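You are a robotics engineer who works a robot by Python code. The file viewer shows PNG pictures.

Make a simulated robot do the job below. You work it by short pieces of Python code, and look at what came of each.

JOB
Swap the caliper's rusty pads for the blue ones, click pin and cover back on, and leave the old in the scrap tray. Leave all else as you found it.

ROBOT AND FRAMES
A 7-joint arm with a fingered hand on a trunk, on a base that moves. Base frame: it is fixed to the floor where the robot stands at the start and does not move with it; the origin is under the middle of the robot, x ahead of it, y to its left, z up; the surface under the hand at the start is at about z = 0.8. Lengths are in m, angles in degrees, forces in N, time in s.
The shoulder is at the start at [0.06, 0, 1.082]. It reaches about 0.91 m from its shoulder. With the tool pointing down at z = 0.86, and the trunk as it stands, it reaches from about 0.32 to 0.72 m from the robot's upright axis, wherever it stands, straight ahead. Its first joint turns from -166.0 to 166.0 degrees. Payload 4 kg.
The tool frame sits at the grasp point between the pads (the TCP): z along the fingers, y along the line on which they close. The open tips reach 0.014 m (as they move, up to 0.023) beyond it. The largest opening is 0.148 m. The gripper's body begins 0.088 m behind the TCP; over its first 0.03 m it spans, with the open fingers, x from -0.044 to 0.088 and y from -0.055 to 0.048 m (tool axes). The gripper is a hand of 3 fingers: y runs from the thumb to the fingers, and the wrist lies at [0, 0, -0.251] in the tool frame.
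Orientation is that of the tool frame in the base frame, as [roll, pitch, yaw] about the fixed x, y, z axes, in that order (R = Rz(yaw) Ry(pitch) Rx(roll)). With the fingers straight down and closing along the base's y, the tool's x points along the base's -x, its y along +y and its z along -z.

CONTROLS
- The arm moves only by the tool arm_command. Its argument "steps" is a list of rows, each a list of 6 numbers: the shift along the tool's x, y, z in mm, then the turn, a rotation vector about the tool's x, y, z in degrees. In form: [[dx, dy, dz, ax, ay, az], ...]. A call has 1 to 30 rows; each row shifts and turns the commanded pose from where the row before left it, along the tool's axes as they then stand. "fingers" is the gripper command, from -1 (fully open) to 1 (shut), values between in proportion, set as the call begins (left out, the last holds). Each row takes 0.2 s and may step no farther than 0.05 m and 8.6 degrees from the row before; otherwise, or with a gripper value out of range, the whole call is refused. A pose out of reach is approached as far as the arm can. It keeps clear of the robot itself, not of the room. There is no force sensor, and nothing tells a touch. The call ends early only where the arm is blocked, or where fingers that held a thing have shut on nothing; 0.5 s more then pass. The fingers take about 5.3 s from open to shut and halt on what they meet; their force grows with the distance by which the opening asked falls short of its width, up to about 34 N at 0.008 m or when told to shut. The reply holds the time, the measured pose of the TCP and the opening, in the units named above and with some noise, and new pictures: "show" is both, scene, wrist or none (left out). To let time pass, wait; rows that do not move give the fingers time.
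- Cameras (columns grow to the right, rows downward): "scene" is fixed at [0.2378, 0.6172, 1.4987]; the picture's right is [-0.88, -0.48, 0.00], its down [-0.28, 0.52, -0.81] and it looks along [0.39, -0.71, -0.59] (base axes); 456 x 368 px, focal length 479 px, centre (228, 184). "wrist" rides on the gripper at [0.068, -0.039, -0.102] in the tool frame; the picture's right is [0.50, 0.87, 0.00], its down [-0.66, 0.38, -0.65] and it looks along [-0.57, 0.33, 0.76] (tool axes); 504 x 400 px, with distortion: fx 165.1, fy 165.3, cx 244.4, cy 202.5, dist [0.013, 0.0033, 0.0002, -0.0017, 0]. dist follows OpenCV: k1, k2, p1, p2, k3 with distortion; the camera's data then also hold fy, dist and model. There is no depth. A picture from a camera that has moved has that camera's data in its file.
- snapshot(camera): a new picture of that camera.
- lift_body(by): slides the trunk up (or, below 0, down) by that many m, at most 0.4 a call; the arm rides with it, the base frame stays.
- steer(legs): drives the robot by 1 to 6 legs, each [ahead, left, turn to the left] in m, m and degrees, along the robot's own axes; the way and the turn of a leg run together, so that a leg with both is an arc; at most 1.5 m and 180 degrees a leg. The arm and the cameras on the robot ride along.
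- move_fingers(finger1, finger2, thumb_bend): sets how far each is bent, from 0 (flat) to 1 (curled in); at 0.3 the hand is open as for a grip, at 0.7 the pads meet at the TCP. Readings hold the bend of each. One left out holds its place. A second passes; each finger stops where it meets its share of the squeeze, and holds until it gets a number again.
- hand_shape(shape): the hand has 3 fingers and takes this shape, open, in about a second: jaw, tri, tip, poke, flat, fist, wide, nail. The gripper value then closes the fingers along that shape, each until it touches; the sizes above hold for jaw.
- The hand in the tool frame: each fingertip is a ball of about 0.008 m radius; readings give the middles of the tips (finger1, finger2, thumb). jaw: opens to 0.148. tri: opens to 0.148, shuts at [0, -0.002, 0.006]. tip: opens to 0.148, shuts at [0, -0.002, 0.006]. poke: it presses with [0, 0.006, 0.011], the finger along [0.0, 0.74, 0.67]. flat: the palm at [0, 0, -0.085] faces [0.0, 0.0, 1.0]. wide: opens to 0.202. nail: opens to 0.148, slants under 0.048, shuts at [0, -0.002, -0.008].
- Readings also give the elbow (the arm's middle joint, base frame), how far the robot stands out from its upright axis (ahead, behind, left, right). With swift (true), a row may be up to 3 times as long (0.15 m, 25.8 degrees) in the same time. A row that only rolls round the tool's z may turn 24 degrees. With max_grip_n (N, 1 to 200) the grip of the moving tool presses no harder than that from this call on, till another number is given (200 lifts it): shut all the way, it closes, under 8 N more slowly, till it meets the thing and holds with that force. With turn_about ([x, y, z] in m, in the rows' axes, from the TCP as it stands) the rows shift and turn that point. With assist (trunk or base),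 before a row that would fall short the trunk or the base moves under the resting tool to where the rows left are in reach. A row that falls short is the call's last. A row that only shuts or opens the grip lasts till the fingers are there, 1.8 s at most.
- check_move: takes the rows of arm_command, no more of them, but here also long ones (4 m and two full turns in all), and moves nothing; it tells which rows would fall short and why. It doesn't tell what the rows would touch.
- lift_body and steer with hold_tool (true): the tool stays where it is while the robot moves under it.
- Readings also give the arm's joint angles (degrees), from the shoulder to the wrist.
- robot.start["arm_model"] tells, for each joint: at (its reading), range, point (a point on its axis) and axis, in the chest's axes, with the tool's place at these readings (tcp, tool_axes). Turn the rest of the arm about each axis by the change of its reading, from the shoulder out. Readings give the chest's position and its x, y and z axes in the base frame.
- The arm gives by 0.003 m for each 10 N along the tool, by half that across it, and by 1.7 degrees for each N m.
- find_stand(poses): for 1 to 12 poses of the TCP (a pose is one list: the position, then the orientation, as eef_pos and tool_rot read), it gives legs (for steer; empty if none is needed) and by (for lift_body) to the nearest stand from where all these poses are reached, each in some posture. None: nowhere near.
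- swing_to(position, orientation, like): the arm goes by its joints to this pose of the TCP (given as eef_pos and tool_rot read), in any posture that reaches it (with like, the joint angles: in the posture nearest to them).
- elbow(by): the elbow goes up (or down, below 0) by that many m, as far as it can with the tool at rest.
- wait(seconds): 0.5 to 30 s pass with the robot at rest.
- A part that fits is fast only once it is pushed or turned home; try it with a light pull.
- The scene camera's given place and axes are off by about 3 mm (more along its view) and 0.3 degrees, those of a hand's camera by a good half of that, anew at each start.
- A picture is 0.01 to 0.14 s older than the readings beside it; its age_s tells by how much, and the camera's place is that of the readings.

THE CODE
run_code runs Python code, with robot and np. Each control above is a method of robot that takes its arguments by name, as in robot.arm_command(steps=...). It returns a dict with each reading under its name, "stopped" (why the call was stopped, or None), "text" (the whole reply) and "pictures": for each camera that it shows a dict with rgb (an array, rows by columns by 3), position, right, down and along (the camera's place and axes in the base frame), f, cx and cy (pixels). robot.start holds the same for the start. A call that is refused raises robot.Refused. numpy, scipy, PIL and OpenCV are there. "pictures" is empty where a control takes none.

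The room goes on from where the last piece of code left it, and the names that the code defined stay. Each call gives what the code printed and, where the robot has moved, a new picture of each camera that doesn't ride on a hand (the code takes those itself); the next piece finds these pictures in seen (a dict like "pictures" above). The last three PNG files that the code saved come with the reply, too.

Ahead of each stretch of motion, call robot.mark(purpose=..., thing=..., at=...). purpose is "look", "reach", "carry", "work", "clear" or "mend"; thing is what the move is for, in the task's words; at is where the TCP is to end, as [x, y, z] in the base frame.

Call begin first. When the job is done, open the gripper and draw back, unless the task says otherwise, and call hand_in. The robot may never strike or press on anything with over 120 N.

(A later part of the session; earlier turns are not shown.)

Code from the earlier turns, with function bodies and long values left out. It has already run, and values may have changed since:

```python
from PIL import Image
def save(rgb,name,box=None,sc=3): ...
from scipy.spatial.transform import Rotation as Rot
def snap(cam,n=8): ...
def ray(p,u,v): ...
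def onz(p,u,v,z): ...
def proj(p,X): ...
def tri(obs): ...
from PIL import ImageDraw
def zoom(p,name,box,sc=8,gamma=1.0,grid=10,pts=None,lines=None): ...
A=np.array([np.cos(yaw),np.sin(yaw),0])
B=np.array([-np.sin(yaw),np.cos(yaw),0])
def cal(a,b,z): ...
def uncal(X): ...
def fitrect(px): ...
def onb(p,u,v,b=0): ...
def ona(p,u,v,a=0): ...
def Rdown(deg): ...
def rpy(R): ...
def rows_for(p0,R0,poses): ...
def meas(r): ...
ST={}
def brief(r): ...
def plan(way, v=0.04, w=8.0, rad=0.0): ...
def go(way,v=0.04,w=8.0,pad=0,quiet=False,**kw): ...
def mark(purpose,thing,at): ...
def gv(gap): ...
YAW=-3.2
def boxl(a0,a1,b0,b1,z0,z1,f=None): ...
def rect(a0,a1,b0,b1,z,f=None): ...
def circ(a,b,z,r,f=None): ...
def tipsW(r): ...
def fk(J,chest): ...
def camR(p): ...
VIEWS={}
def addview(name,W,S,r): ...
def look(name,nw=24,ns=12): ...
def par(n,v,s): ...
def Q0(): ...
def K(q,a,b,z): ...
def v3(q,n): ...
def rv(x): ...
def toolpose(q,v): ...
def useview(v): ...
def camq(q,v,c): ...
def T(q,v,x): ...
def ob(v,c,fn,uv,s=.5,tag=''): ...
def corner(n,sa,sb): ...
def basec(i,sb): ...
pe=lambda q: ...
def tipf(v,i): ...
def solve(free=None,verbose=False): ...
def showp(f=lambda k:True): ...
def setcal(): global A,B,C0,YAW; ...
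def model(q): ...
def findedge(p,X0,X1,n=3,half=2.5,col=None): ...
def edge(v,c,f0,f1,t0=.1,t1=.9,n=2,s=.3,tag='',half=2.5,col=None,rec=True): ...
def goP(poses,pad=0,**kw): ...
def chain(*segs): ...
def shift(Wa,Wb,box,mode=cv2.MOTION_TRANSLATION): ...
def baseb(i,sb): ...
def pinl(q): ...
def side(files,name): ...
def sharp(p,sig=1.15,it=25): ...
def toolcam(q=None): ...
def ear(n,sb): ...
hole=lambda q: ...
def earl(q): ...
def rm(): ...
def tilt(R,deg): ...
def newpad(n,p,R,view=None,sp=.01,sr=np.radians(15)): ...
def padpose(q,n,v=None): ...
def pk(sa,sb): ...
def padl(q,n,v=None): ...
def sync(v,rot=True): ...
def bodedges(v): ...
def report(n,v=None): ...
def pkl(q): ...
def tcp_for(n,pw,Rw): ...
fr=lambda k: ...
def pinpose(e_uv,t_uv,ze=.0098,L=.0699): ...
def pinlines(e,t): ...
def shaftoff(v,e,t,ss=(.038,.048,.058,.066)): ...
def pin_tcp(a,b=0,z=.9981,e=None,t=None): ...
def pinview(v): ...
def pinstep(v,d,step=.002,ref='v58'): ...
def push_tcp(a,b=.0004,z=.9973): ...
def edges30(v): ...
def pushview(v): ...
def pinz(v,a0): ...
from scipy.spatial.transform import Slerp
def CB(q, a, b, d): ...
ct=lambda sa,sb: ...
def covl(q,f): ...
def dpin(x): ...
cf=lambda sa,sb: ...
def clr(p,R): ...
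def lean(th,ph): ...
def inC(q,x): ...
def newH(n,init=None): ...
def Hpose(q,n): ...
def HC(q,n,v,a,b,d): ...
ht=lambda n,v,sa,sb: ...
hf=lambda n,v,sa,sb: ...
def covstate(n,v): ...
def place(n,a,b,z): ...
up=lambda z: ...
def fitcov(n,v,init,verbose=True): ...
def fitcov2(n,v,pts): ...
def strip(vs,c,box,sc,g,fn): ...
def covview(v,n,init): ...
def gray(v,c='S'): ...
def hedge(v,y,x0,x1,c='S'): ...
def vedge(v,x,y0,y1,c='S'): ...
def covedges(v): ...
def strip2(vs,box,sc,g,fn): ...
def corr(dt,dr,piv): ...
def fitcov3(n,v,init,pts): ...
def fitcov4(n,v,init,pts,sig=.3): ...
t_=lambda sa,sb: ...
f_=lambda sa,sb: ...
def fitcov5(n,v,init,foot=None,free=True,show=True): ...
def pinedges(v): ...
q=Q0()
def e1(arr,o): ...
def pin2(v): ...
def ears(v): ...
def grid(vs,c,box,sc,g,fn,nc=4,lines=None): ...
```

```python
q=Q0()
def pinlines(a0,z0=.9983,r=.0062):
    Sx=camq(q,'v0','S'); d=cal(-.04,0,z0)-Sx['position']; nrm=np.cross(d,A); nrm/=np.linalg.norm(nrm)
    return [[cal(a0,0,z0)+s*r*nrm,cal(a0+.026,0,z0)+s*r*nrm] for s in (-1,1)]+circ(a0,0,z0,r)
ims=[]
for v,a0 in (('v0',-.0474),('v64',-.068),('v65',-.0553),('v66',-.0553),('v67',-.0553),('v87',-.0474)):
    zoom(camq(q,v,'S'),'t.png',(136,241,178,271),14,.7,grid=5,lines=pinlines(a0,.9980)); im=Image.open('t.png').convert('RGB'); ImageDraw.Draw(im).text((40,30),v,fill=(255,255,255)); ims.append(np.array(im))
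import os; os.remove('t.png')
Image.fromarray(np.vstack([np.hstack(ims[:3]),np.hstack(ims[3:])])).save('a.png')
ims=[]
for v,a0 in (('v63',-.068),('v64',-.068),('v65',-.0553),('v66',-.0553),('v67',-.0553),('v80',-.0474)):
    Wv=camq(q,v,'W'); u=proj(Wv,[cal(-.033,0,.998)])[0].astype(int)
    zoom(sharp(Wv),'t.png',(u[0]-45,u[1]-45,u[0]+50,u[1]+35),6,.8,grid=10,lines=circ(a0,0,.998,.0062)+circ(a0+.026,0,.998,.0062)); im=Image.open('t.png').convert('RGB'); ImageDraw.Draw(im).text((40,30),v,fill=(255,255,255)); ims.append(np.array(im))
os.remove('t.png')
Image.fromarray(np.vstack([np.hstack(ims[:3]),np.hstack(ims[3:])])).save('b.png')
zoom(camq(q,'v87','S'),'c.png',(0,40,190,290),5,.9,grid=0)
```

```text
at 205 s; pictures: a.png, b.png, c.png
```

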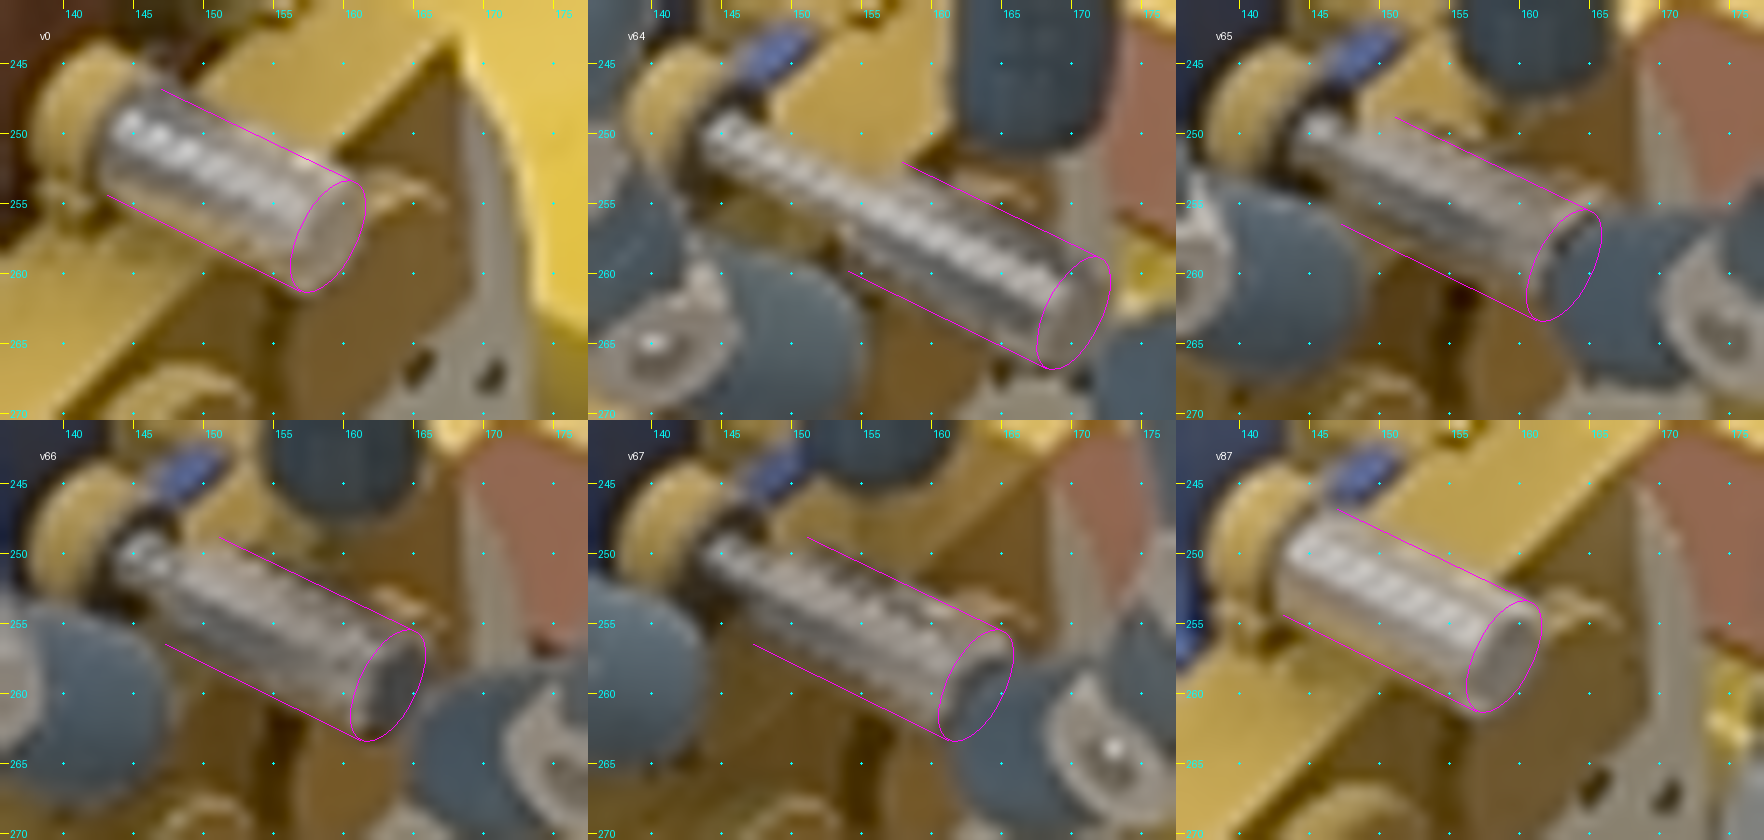

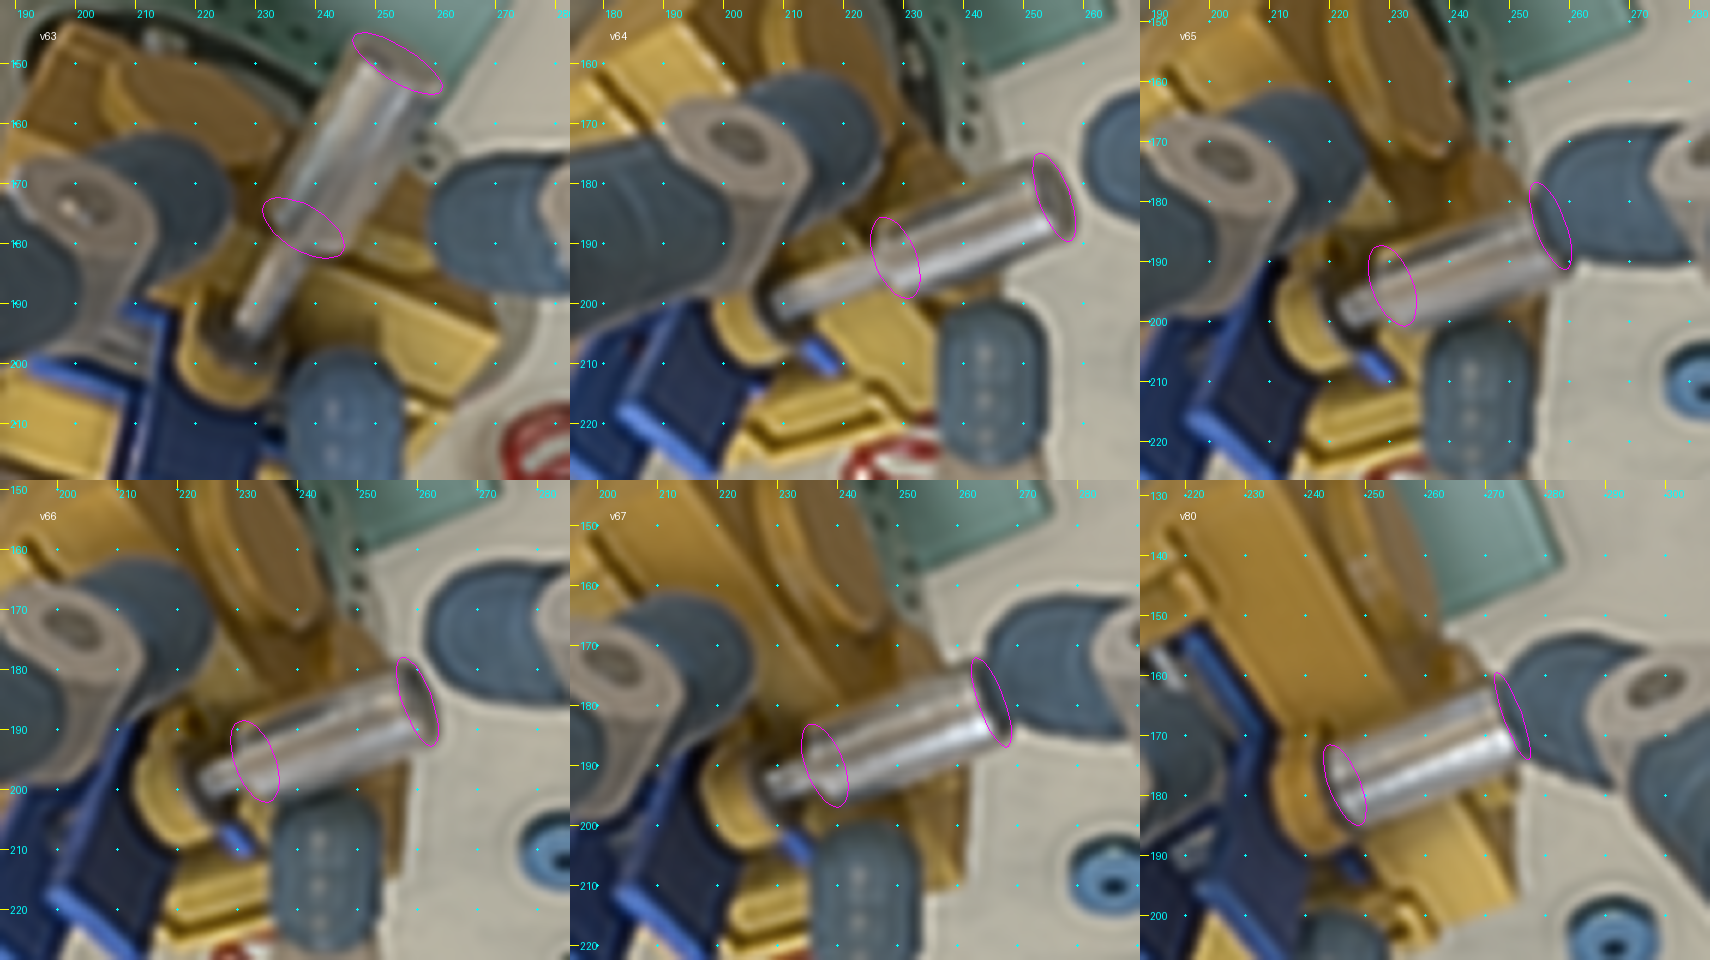

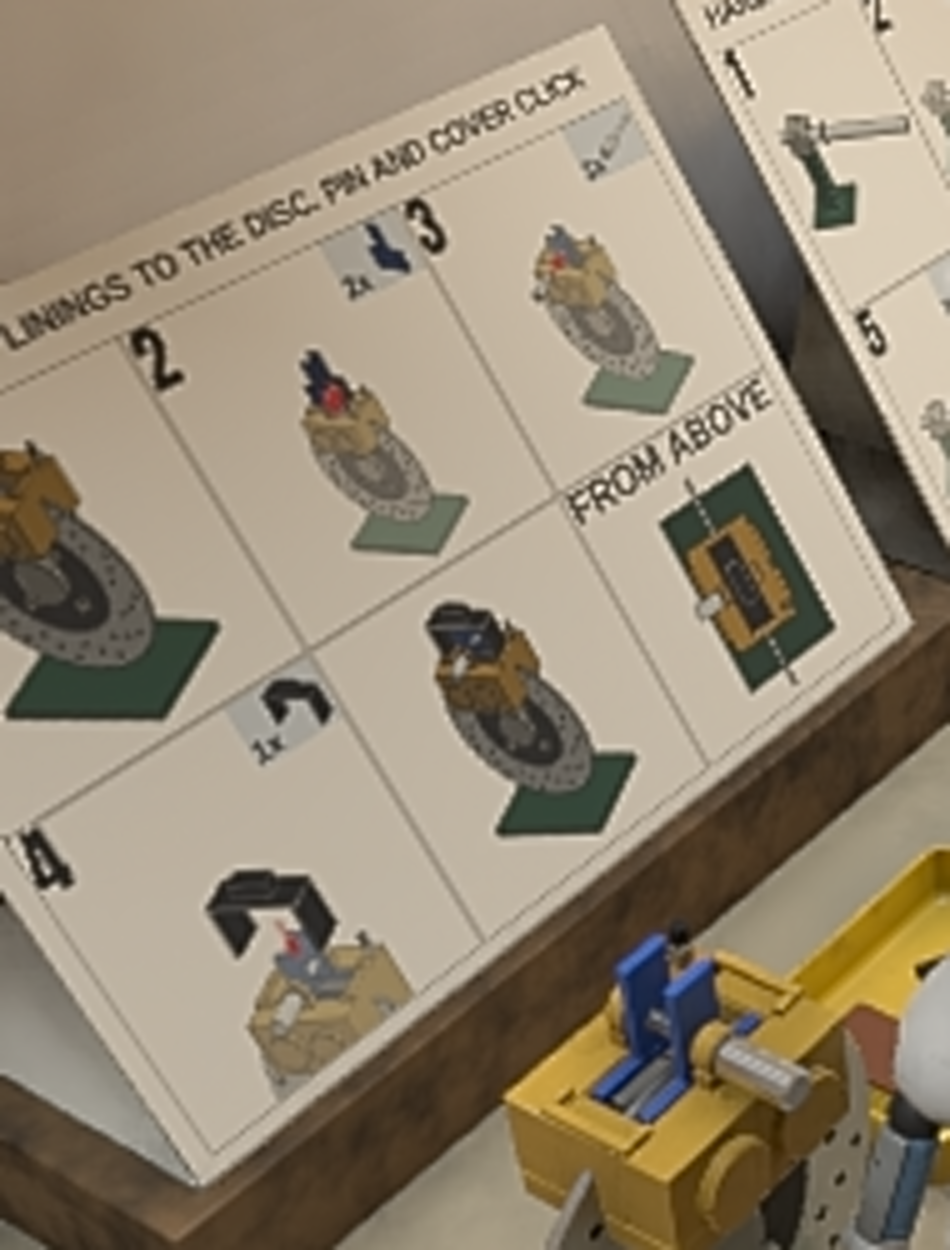

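```python
q=Q0(); sync('v108')
RPK=tilt(Rdown(YAW-90),42); print(RPK@np.array([0,.74,.67]))
pk=np.array([0,.006,.011])
def pokeat(a,b=0,z=.9975): return cal(a,b,z)-RPK@pk
def slerpR(R0,R1,s): return Slerp([0,1],Rot.from_matrix([R0,R1]))(s).as_matrix()
R0=ST['R'].copy(); p0=ST['p'].copy()
way=[(p0+up(.016)-A*.002,R0),(cal(-.05,0,1.066),slerpR(R0,RPK,.45)),(cal(-.085,0,1.03),slerpR(R0,RPK,.85)),(pokeat(-.076),RPK)]
PP=plan(way,.014,5); print(len(PP),uncal(pokeat(-.076)))
ck=robot.check_move(steps=rows_for(ST['p'],ST['R'],PP+[(pokeat(-.04),RPK)])); print(ck['text'])
```

```text
[ 0.9964 -0.0602 -0.0028]
12 [-0.0878 -0.      1.0017]
every row is in reach
fingertips at the last pose, as now bent (base frame): [[0.565, 0.229, 1.001], [0.567, 0.215, 1.0], [0.547, 0.225, 0.984]]
at 205 s; pictures: scene
```

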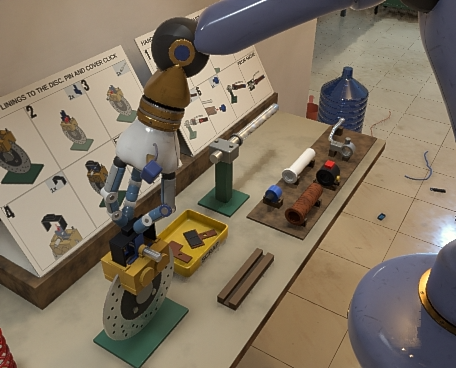

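```python
mark('clear','cover',way[0][0])
r=robot.move_fingers(finger1=0.665,finger2=0.665,thumb_bend=0.575); brief(r)
mark('mend','pin',pokeat(-.076))
r=goP(PP,pad=0)
r=robot.hand_shape(shape='poke'); brief(r)
look('v109'); q=Q0(); covedges('v109'); pinedges('v0'); pinedges('v109')
tw=[T(q,'v109',t) for t in ST['r']['fingertips']]; print([np.round(uncal(t)*1000,1) for t in tw])
Lp=circ(-.0474,0,.998,.0062)+circ(-.0214,0,.998,.0062)
zoom(sharp(camq(q,'v109','W')),'a.png',(170,110,330,250),6,.8,lines=Lp+model(q),pts=tw)
zoom(camq(q,'v109','S'),'b.png',(100,195,220,300),8,.7,lines=Lp,pts=tw)
```

```text
t 206.0 stop None p [0.6175 0.2177 1.0512] cal [ 0.0072 -0.0018  1.0512] rot [166.4, -19.9, 98.5] gap 0.0279 bend [0.66, 0.66, 0.57]
  tips [[0.0139, 0.0083, 0.0063], [-0.0127, 0.0078, 0.0057], [0.0, -0.0326, 0.0063]] J [29.1, 31.0, 62.4, 97.2, -17.0, 48.2, 27.9] chest [0.08, 0.0004, 1.0812]
  err mm [0.3 0.1 0.9] deg [-0.02  0.05  0.22]
t 208.8 stop None p [0.5221 0.2271 1.0042] cal [-0.0886  0.0018  1.0042] rot [138.1, -0.1, 86.5] gap 0.0272 bend [0.66, 0.66, 0.57]
  tips [[0.0139, 0.0083, 0.0063], [-0.0127, 0.0078, 0.0057], [0.0, -0.0326, 0.0063]] J [1.4, 11.9, 52.9, 131.6, -78.8, 42.0, 115.4] chest [0.0799, 0.0005, 1.0812]
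  err mm [-0.7  1.9  2.5] deg [ 0.11  0.09 -0.04]
t 210.4 stop None p [0.522  0.227  1.0043] cal [-0.0887  0.0017  1.0043] rot [138.1, -0.2, 86.7] gap 0.0 bend [0.77, 0.78, 0.92]
  tips [[0.0148, 0.0091, -0.0288], [-0.0153, 0.0086, -0.0305], [-0.0001, 0.0016, 0.0057]] J [1.5, 11.9, 53.0, 131.6, -78.7, 41.9, 115.2] chest [0.0799, 0.0004, 1.0812]
  err mm [-0.8  1.8  2.6] deg [0.21 0.09 0.16]
v109 eef [-0.0887  0.0017  1.0043] cam [-0.0888  0.0012  1.0038] fk [-0.0888  0.0016  1.0029] cmd [-0.0878 -0.      1.0017] rot [138.11  -0.22  86.65]
v109 far leg low 155.19 high 154.33 | near leg low 111.12 | far foot bottom 238.49 | near foot bottom 263.50 ref 102.24
v0 end 162.36 top 249.96 bottom 261.22
v109 end 159.55 top 250.31 bottom 261.81
[array([-101.3,   16.1, 1031.6]), array([-102.7,  -14. , 1032.5]), array([ -83.8,    1.4, 1000.9])]
at 210 s; pictures: scene, a.png, b.png
```

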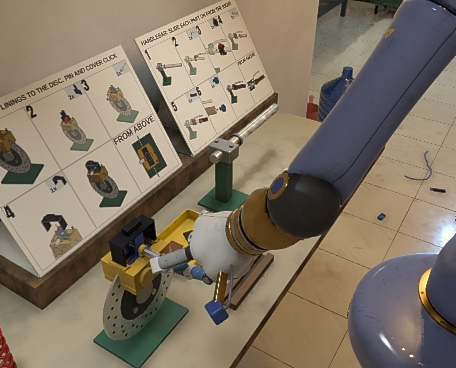

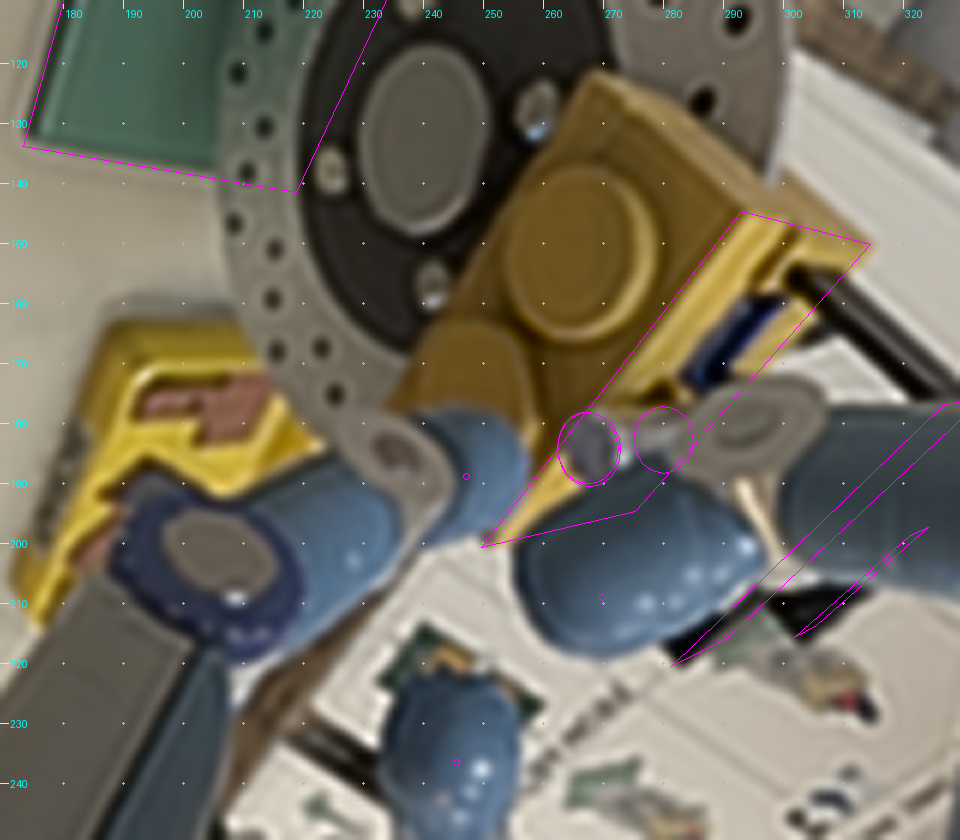

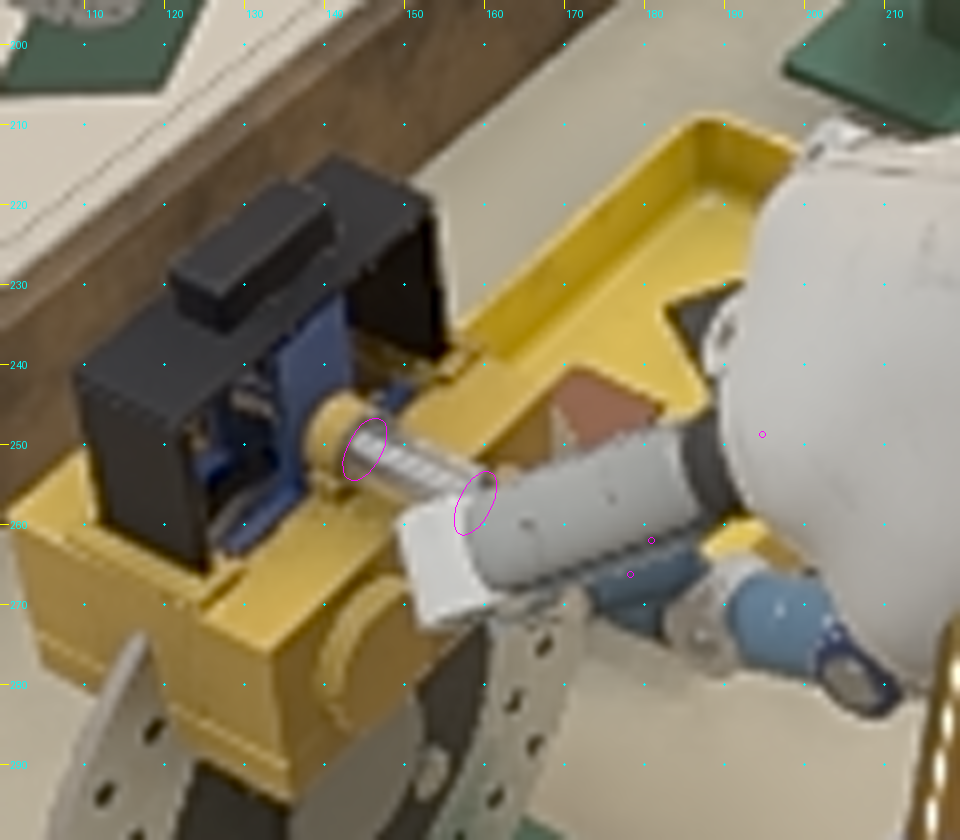

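```python
tg=ST['p']+A*.0255-B*.0014+up(-.0036)
mark('reach','pin',tg)
r=go([(tg,RPK)],v=.008,pad=1)
def pokeview(v):
    look(v,24,16)
    edge(v,'W',corner('bod',-1,1),corner('bod',-1,-1),.05,.3,tag='bod a0')
    edge(v,'W',corner('bod',-1,1),corner('bod',1,1),.05,.22,n=1,tag='bod b1',s=.5)
    solve(lambda k:k[:len(v)+1]==v+'_'); q=Q0()
    tw=[T(q,v,t) for t in ST['r']['fingertips']]; print('tip',np.round(uncal(tw[2])*1000,1))
    Wv=camq(q,v,'W'); u=proj(Wv,[cal(-.045,0,.998)])[0].astype(int)
    zoom(sharp(Wv),'a.png',(u[0]-35,u[1]-45,u[0]+45,u[1]+25),12,.8,lines=circ(-.0474,0,.998,.0062)+circ(-.0214,0,.998,.0062)+rect(-.0316,.0316,-.0405,.0405,.9866),pts=tw[2:],grid=5)
    zoom(camq(q,v,'S'),'b.png',(120,225,190,285),13,.7,lines=pinlines(-.0474,.998),pts=tw[2:],grid=5)
pokeview('v110')
```

```text
t 211.8 stop None p [0.5489 0.2231 0.9983] cal [-0.0616 -0.0006  0.9983] rot [138.1, -0.2, 86.7] gap 0.0 bend [0.78, 0.78, 0.9]
  tips [[0.0166, 0.009, -0.0335], [-0.0155, 0.0091, -0.0323], [-0.0001, -0.0004, 0.0061]] J [3.4, 16.0, 52.3, 128.7, -82.2, 42.4, 114.2] chest [0.08, 0.0004, 1.0813]
  err mm [0.7 0.8 0.2] deg [0.21 0.09 0.16]
v110 eef [-0.0616 -0.0006  0.9983] cam [-0.0618 -0.0018  0.9988] fk [-0.0615 -0.0004  0.9985] cmd [-0.0623 -0.0014  0.9981] rot [138.18  -0.19  86.62]
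cost 527.4 n 1068
tip [-58.   -1.2 993.6]
at 212 s; pictures: scene, a.png, b.png
```

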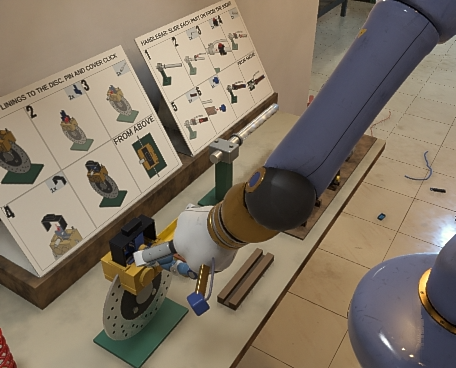

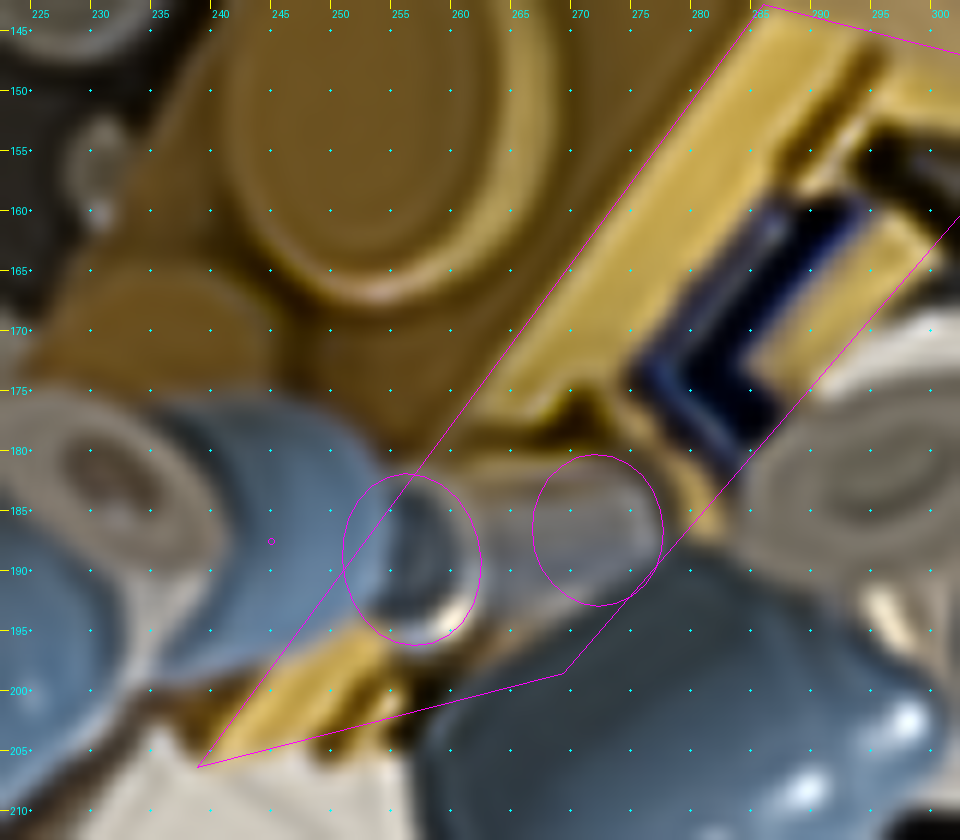

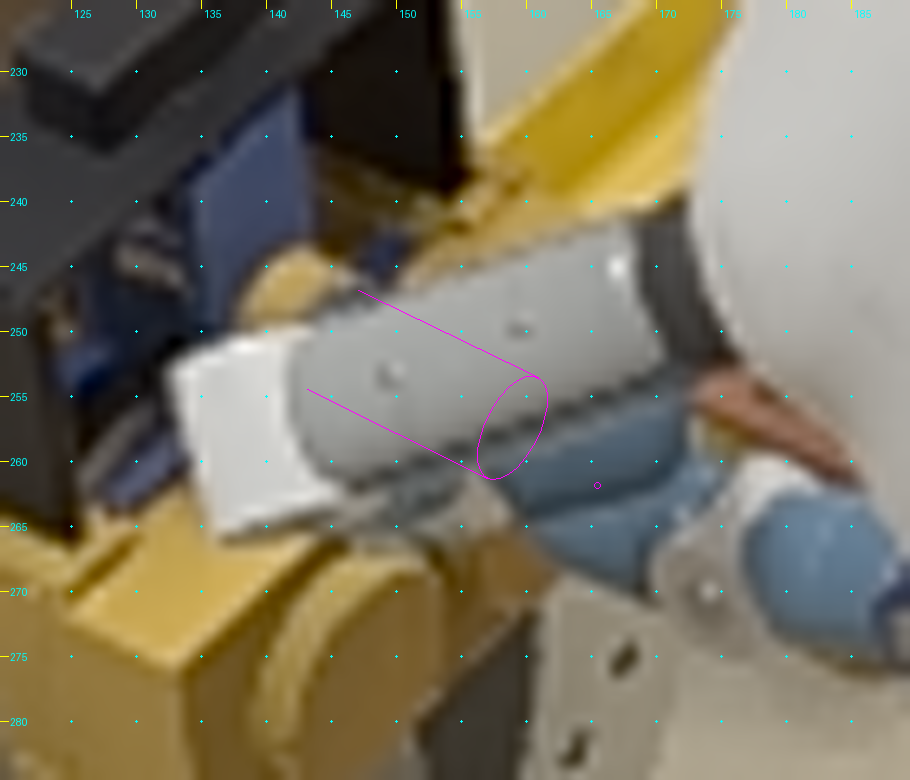

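```python
p1=ST['p']+A*.001+B*.0009+up(.0034); p2=p1+A*.005
mark('work','pin',p2)
r=goP([(p1,RPK),(p1+A*.0006,RPK),(p1+A*.002,RPK),(p1+A*.0035,RPK),(p2,RPK)],pad=1)
pokeview('v111')
strip2(['v110','v111'],(240,168,286,206),18,.8,'c.png')
```

```text
t 213.5 stop None p [0.5526 0.2235 1.0025] cal [-0.058   0.0001  1.0025] rot [138.1, -0.2, 86.7] gap 0.0 bend [0.78, 0.78, 0.89]
  tips [[0.0166, 0.009, -0.0335], [-0.0155, 0.0091, -0.0323], [0.0005, -0.0012, 0.0058]] J [3.7, 15.9, 52.2, 127.9, -81.3, 42.2, 112.7] chest [0.0795, 0.0005, 1.0813]
  err mm [-1.6  0.7  1. ] deg [0.21 0.09 0.16]
v111 eef [-0.058   0.0001  1.0025] cam [-0.0577  0.0004  1.003 ] fk [-0.0577 -0.0001  1.002 ] cmd [-0.0563 -0.0005  1.0015] rot [138.18  -0.22  86.66]
cost 529.1 n 1071
tip [-55.1   0.5 997.3]
at 213 s; pictures: scene, a.png, b.png, c.png
```

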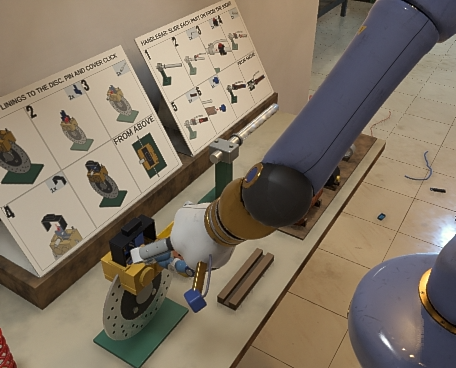

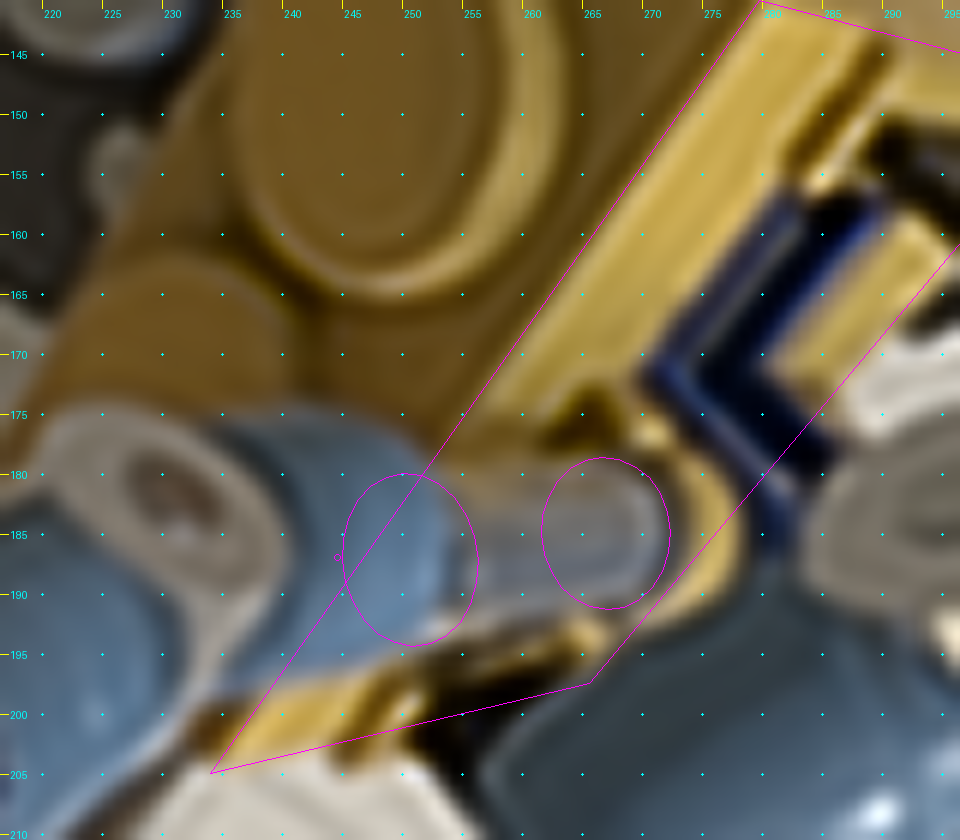

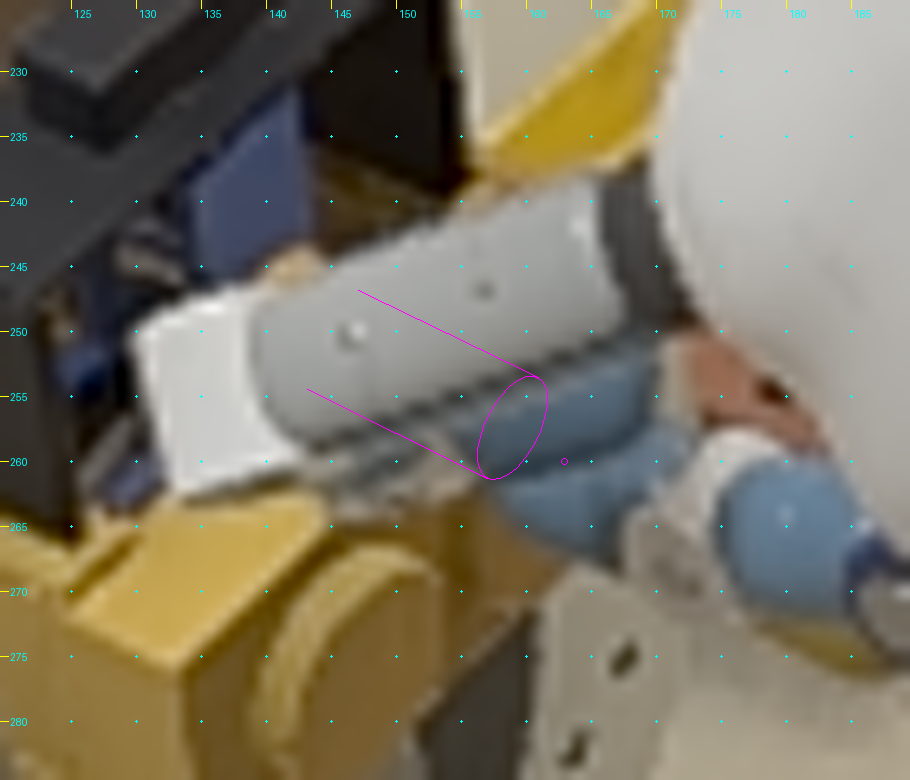

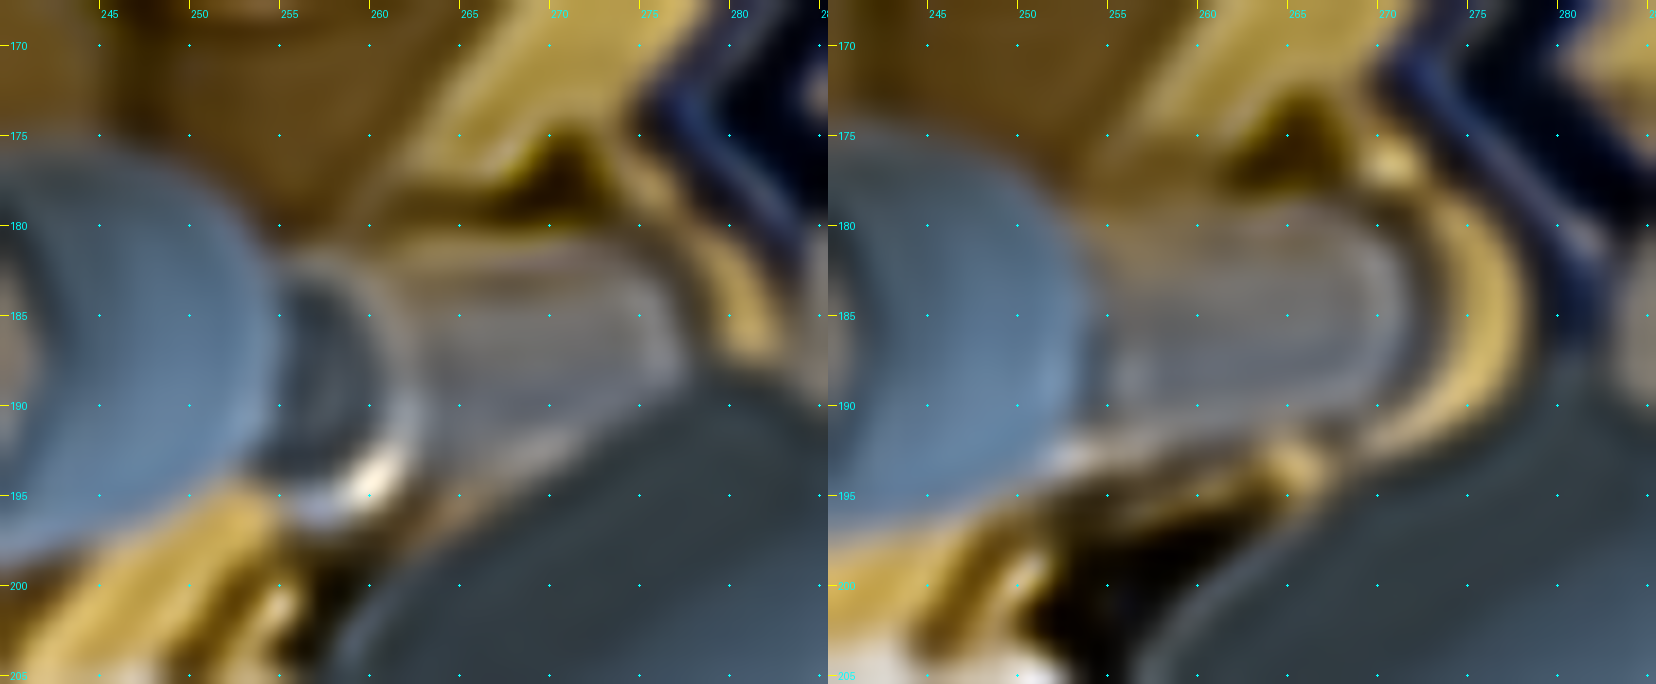

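```python
p2=ST['p']+A*.004+up(.0005)-B*.0003
mark('work','pin',p2)
r=go([(p2,RPK)],v=.0015,pad=1)
pokeview('v112')
strip2(['v111','v112'],(240,168,286,206),18,.8,'c.png')
```

```text
t 214.7 stop None p [0.5523 0.2233 1.0017] cal [-0.0583 -0.0002  1.0017] rot [138.3, -0.2, 86.8] gap 0.0 bend [0.78, 0.78, 0.89]
  tips [[0.0166, 0.009, -0.0335], [-0.0155, 0.0091, -0.0323], [0.0005, -0.0012, 0.0058]] J [3.7, 16.2, 52.0, 127.6, -81.5, 42.1, 112.5] chest [0.0786, -0.0009, 1.081]
  err mm [-5.9  1.  -0.3] deg [0.22 0.29 0.26]
v112 eef [-0.0583 -0.0002  1.0017] cam [-0.0572 -0.0002  1.0025] fk [-0.0554  0.0004  1.0017] cmd [-0.0523 -0.0008  1.002 ] rot [138.33  -0.2   86.75]
cost 528.1 n 1074
tip [-54.7   0.5 997. ]
at 215 s; pictures: scene, a.png, b.png, c.png
```

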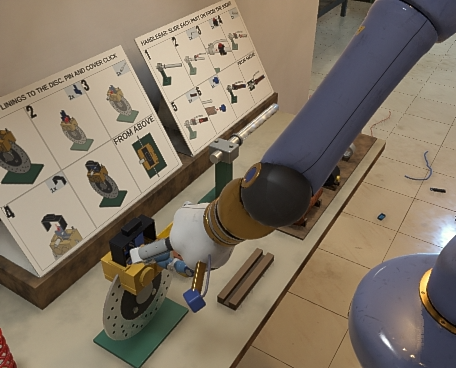

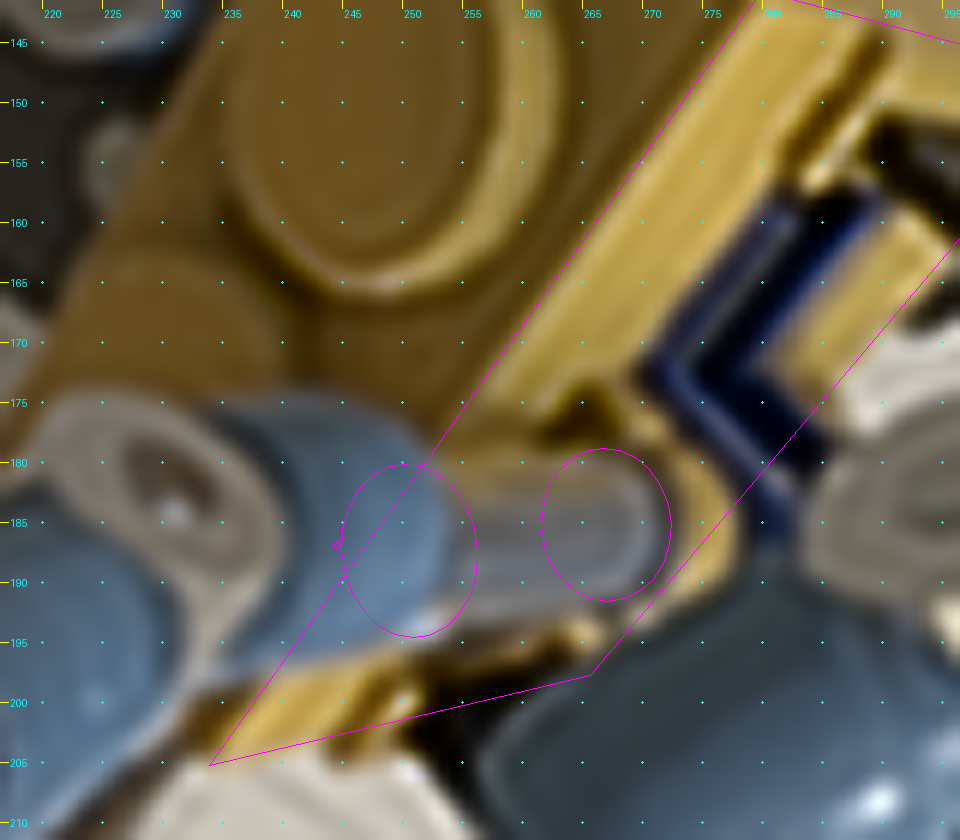

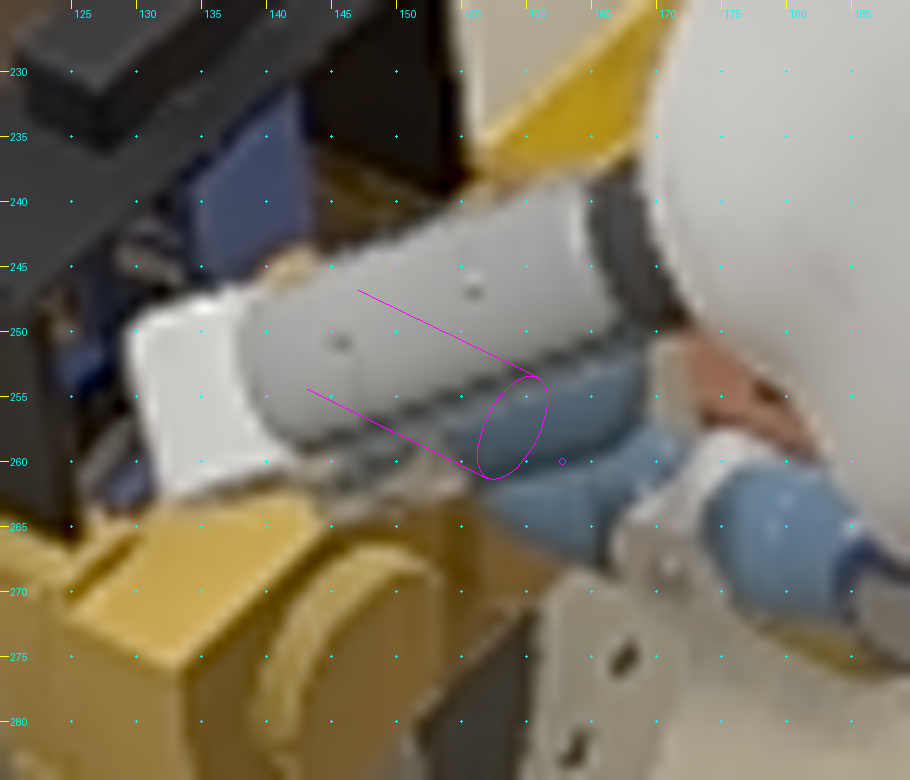

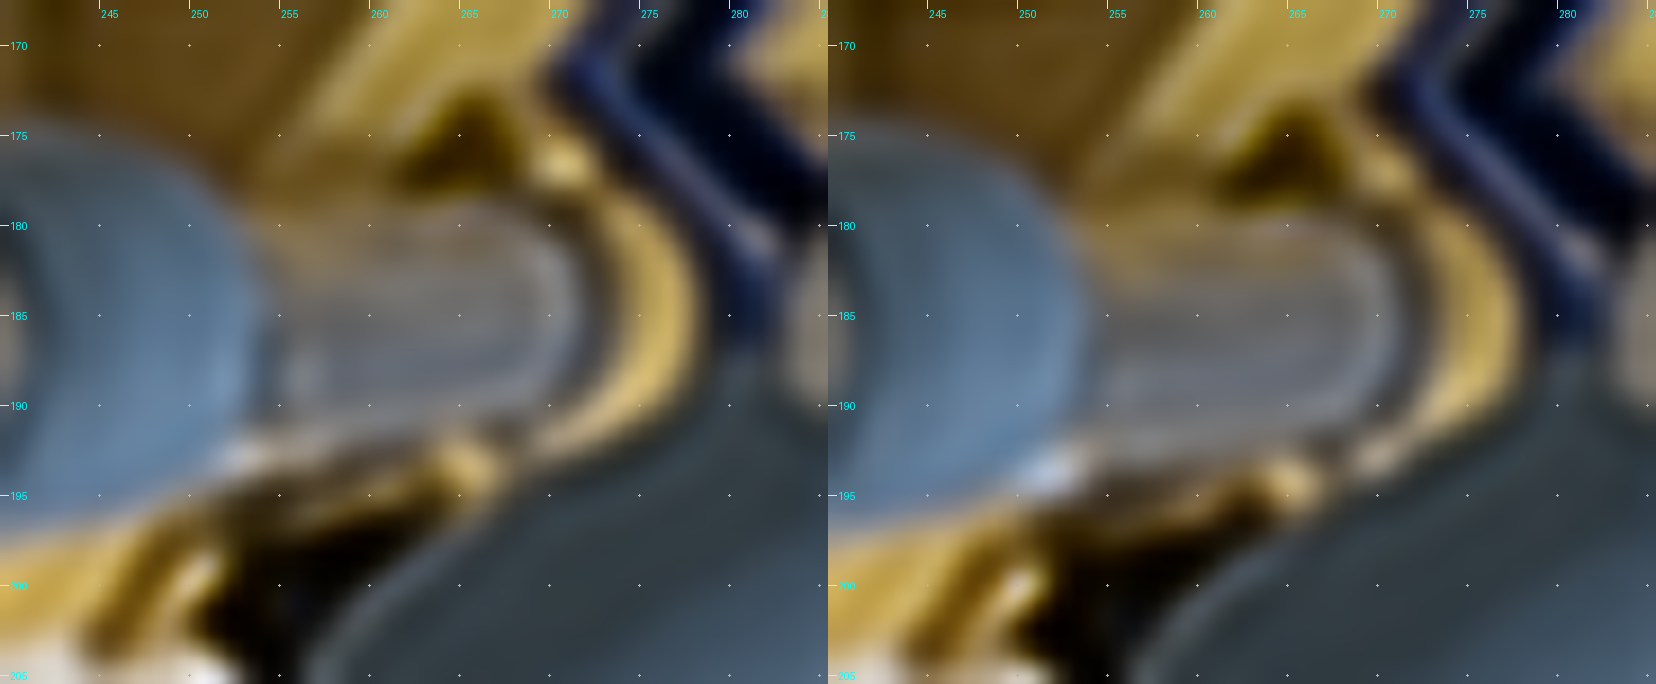

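```python
p2=ST['p']+A*.0008+up(.0014)
mark('work','pin',p2)
r=go([(p2,RPK)],v=.0007,pad=1)
pokeview('v113')
strip2(['v112','v113'],(240,168,286,206),18,.8,'c.png')
for a_,b_ in (('v111','v112'),('v112','v113')):
    for nm,box in (('pin',(253,181,272,194)),('boss',(273,170,283,190)),('piston',(238,140,268,170)),('thumb',(222,172,254,198))):
        try: print(a_,b_,nm,shift(VIEWS[a_]['W'],VIEWS[b_]['W'],box))
        except Exception as e: print(nm,'fail')
```

```text
t 215.9 stop None p [0.5545 0.2237 1.0029] cal [-0.0561  0.0004  1.0029] rot [138.4, -0.2, 86.7] gap 0.0 bend [0.78, 0.78, 0.88]
  tips [[0.0166, 0.009, -0.0335], [-0.0155, 0.0091, -0.0323], [0.0005, -0.0004, 0.0064]] J [3.8, 16.1, 52.1, 127.4, -81.0, 42.1, 111.9] chest [0.0786, -0.0009, 1.081]
  err mm [-4.5  1.4 -0.5] deg [0.22 0.39 0.16]
v113 eef [-0.0561  0.0004  1.0029] cam [-0.0558  0.      1.0033] fk [-0.0553  0.0007  1.0028] cmd [-0.0515 -0.0008  1.0034] rot [138.43  -0.2   86.67]
cost 528.8 n 1077
tip [-52.1   0.6 997.8]
v111 v112 pin (array([-0.42,  0.47]), 0.826)
v111 v112 boss (array([-0.34,  0.6 ]), 0.994)
v111 v112 piston (array([-0.46,  0.72]), 0.995)
v111 v112 thumb (array([-0.12,  0.13]), 0.987)
v112 v113 pin (array([-0.72, -1.01]), 0.924)
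v112 v113 boss (array([-1.  , -0.86]), 0.996)
v112 v113 piston (array([-1.16, -0.73]), 0.997)
v112 v113 thumb (array([-0.6, -0.6]), 0.988)
at 216 s; pictures: scene, a.png, b.png, c.png
```

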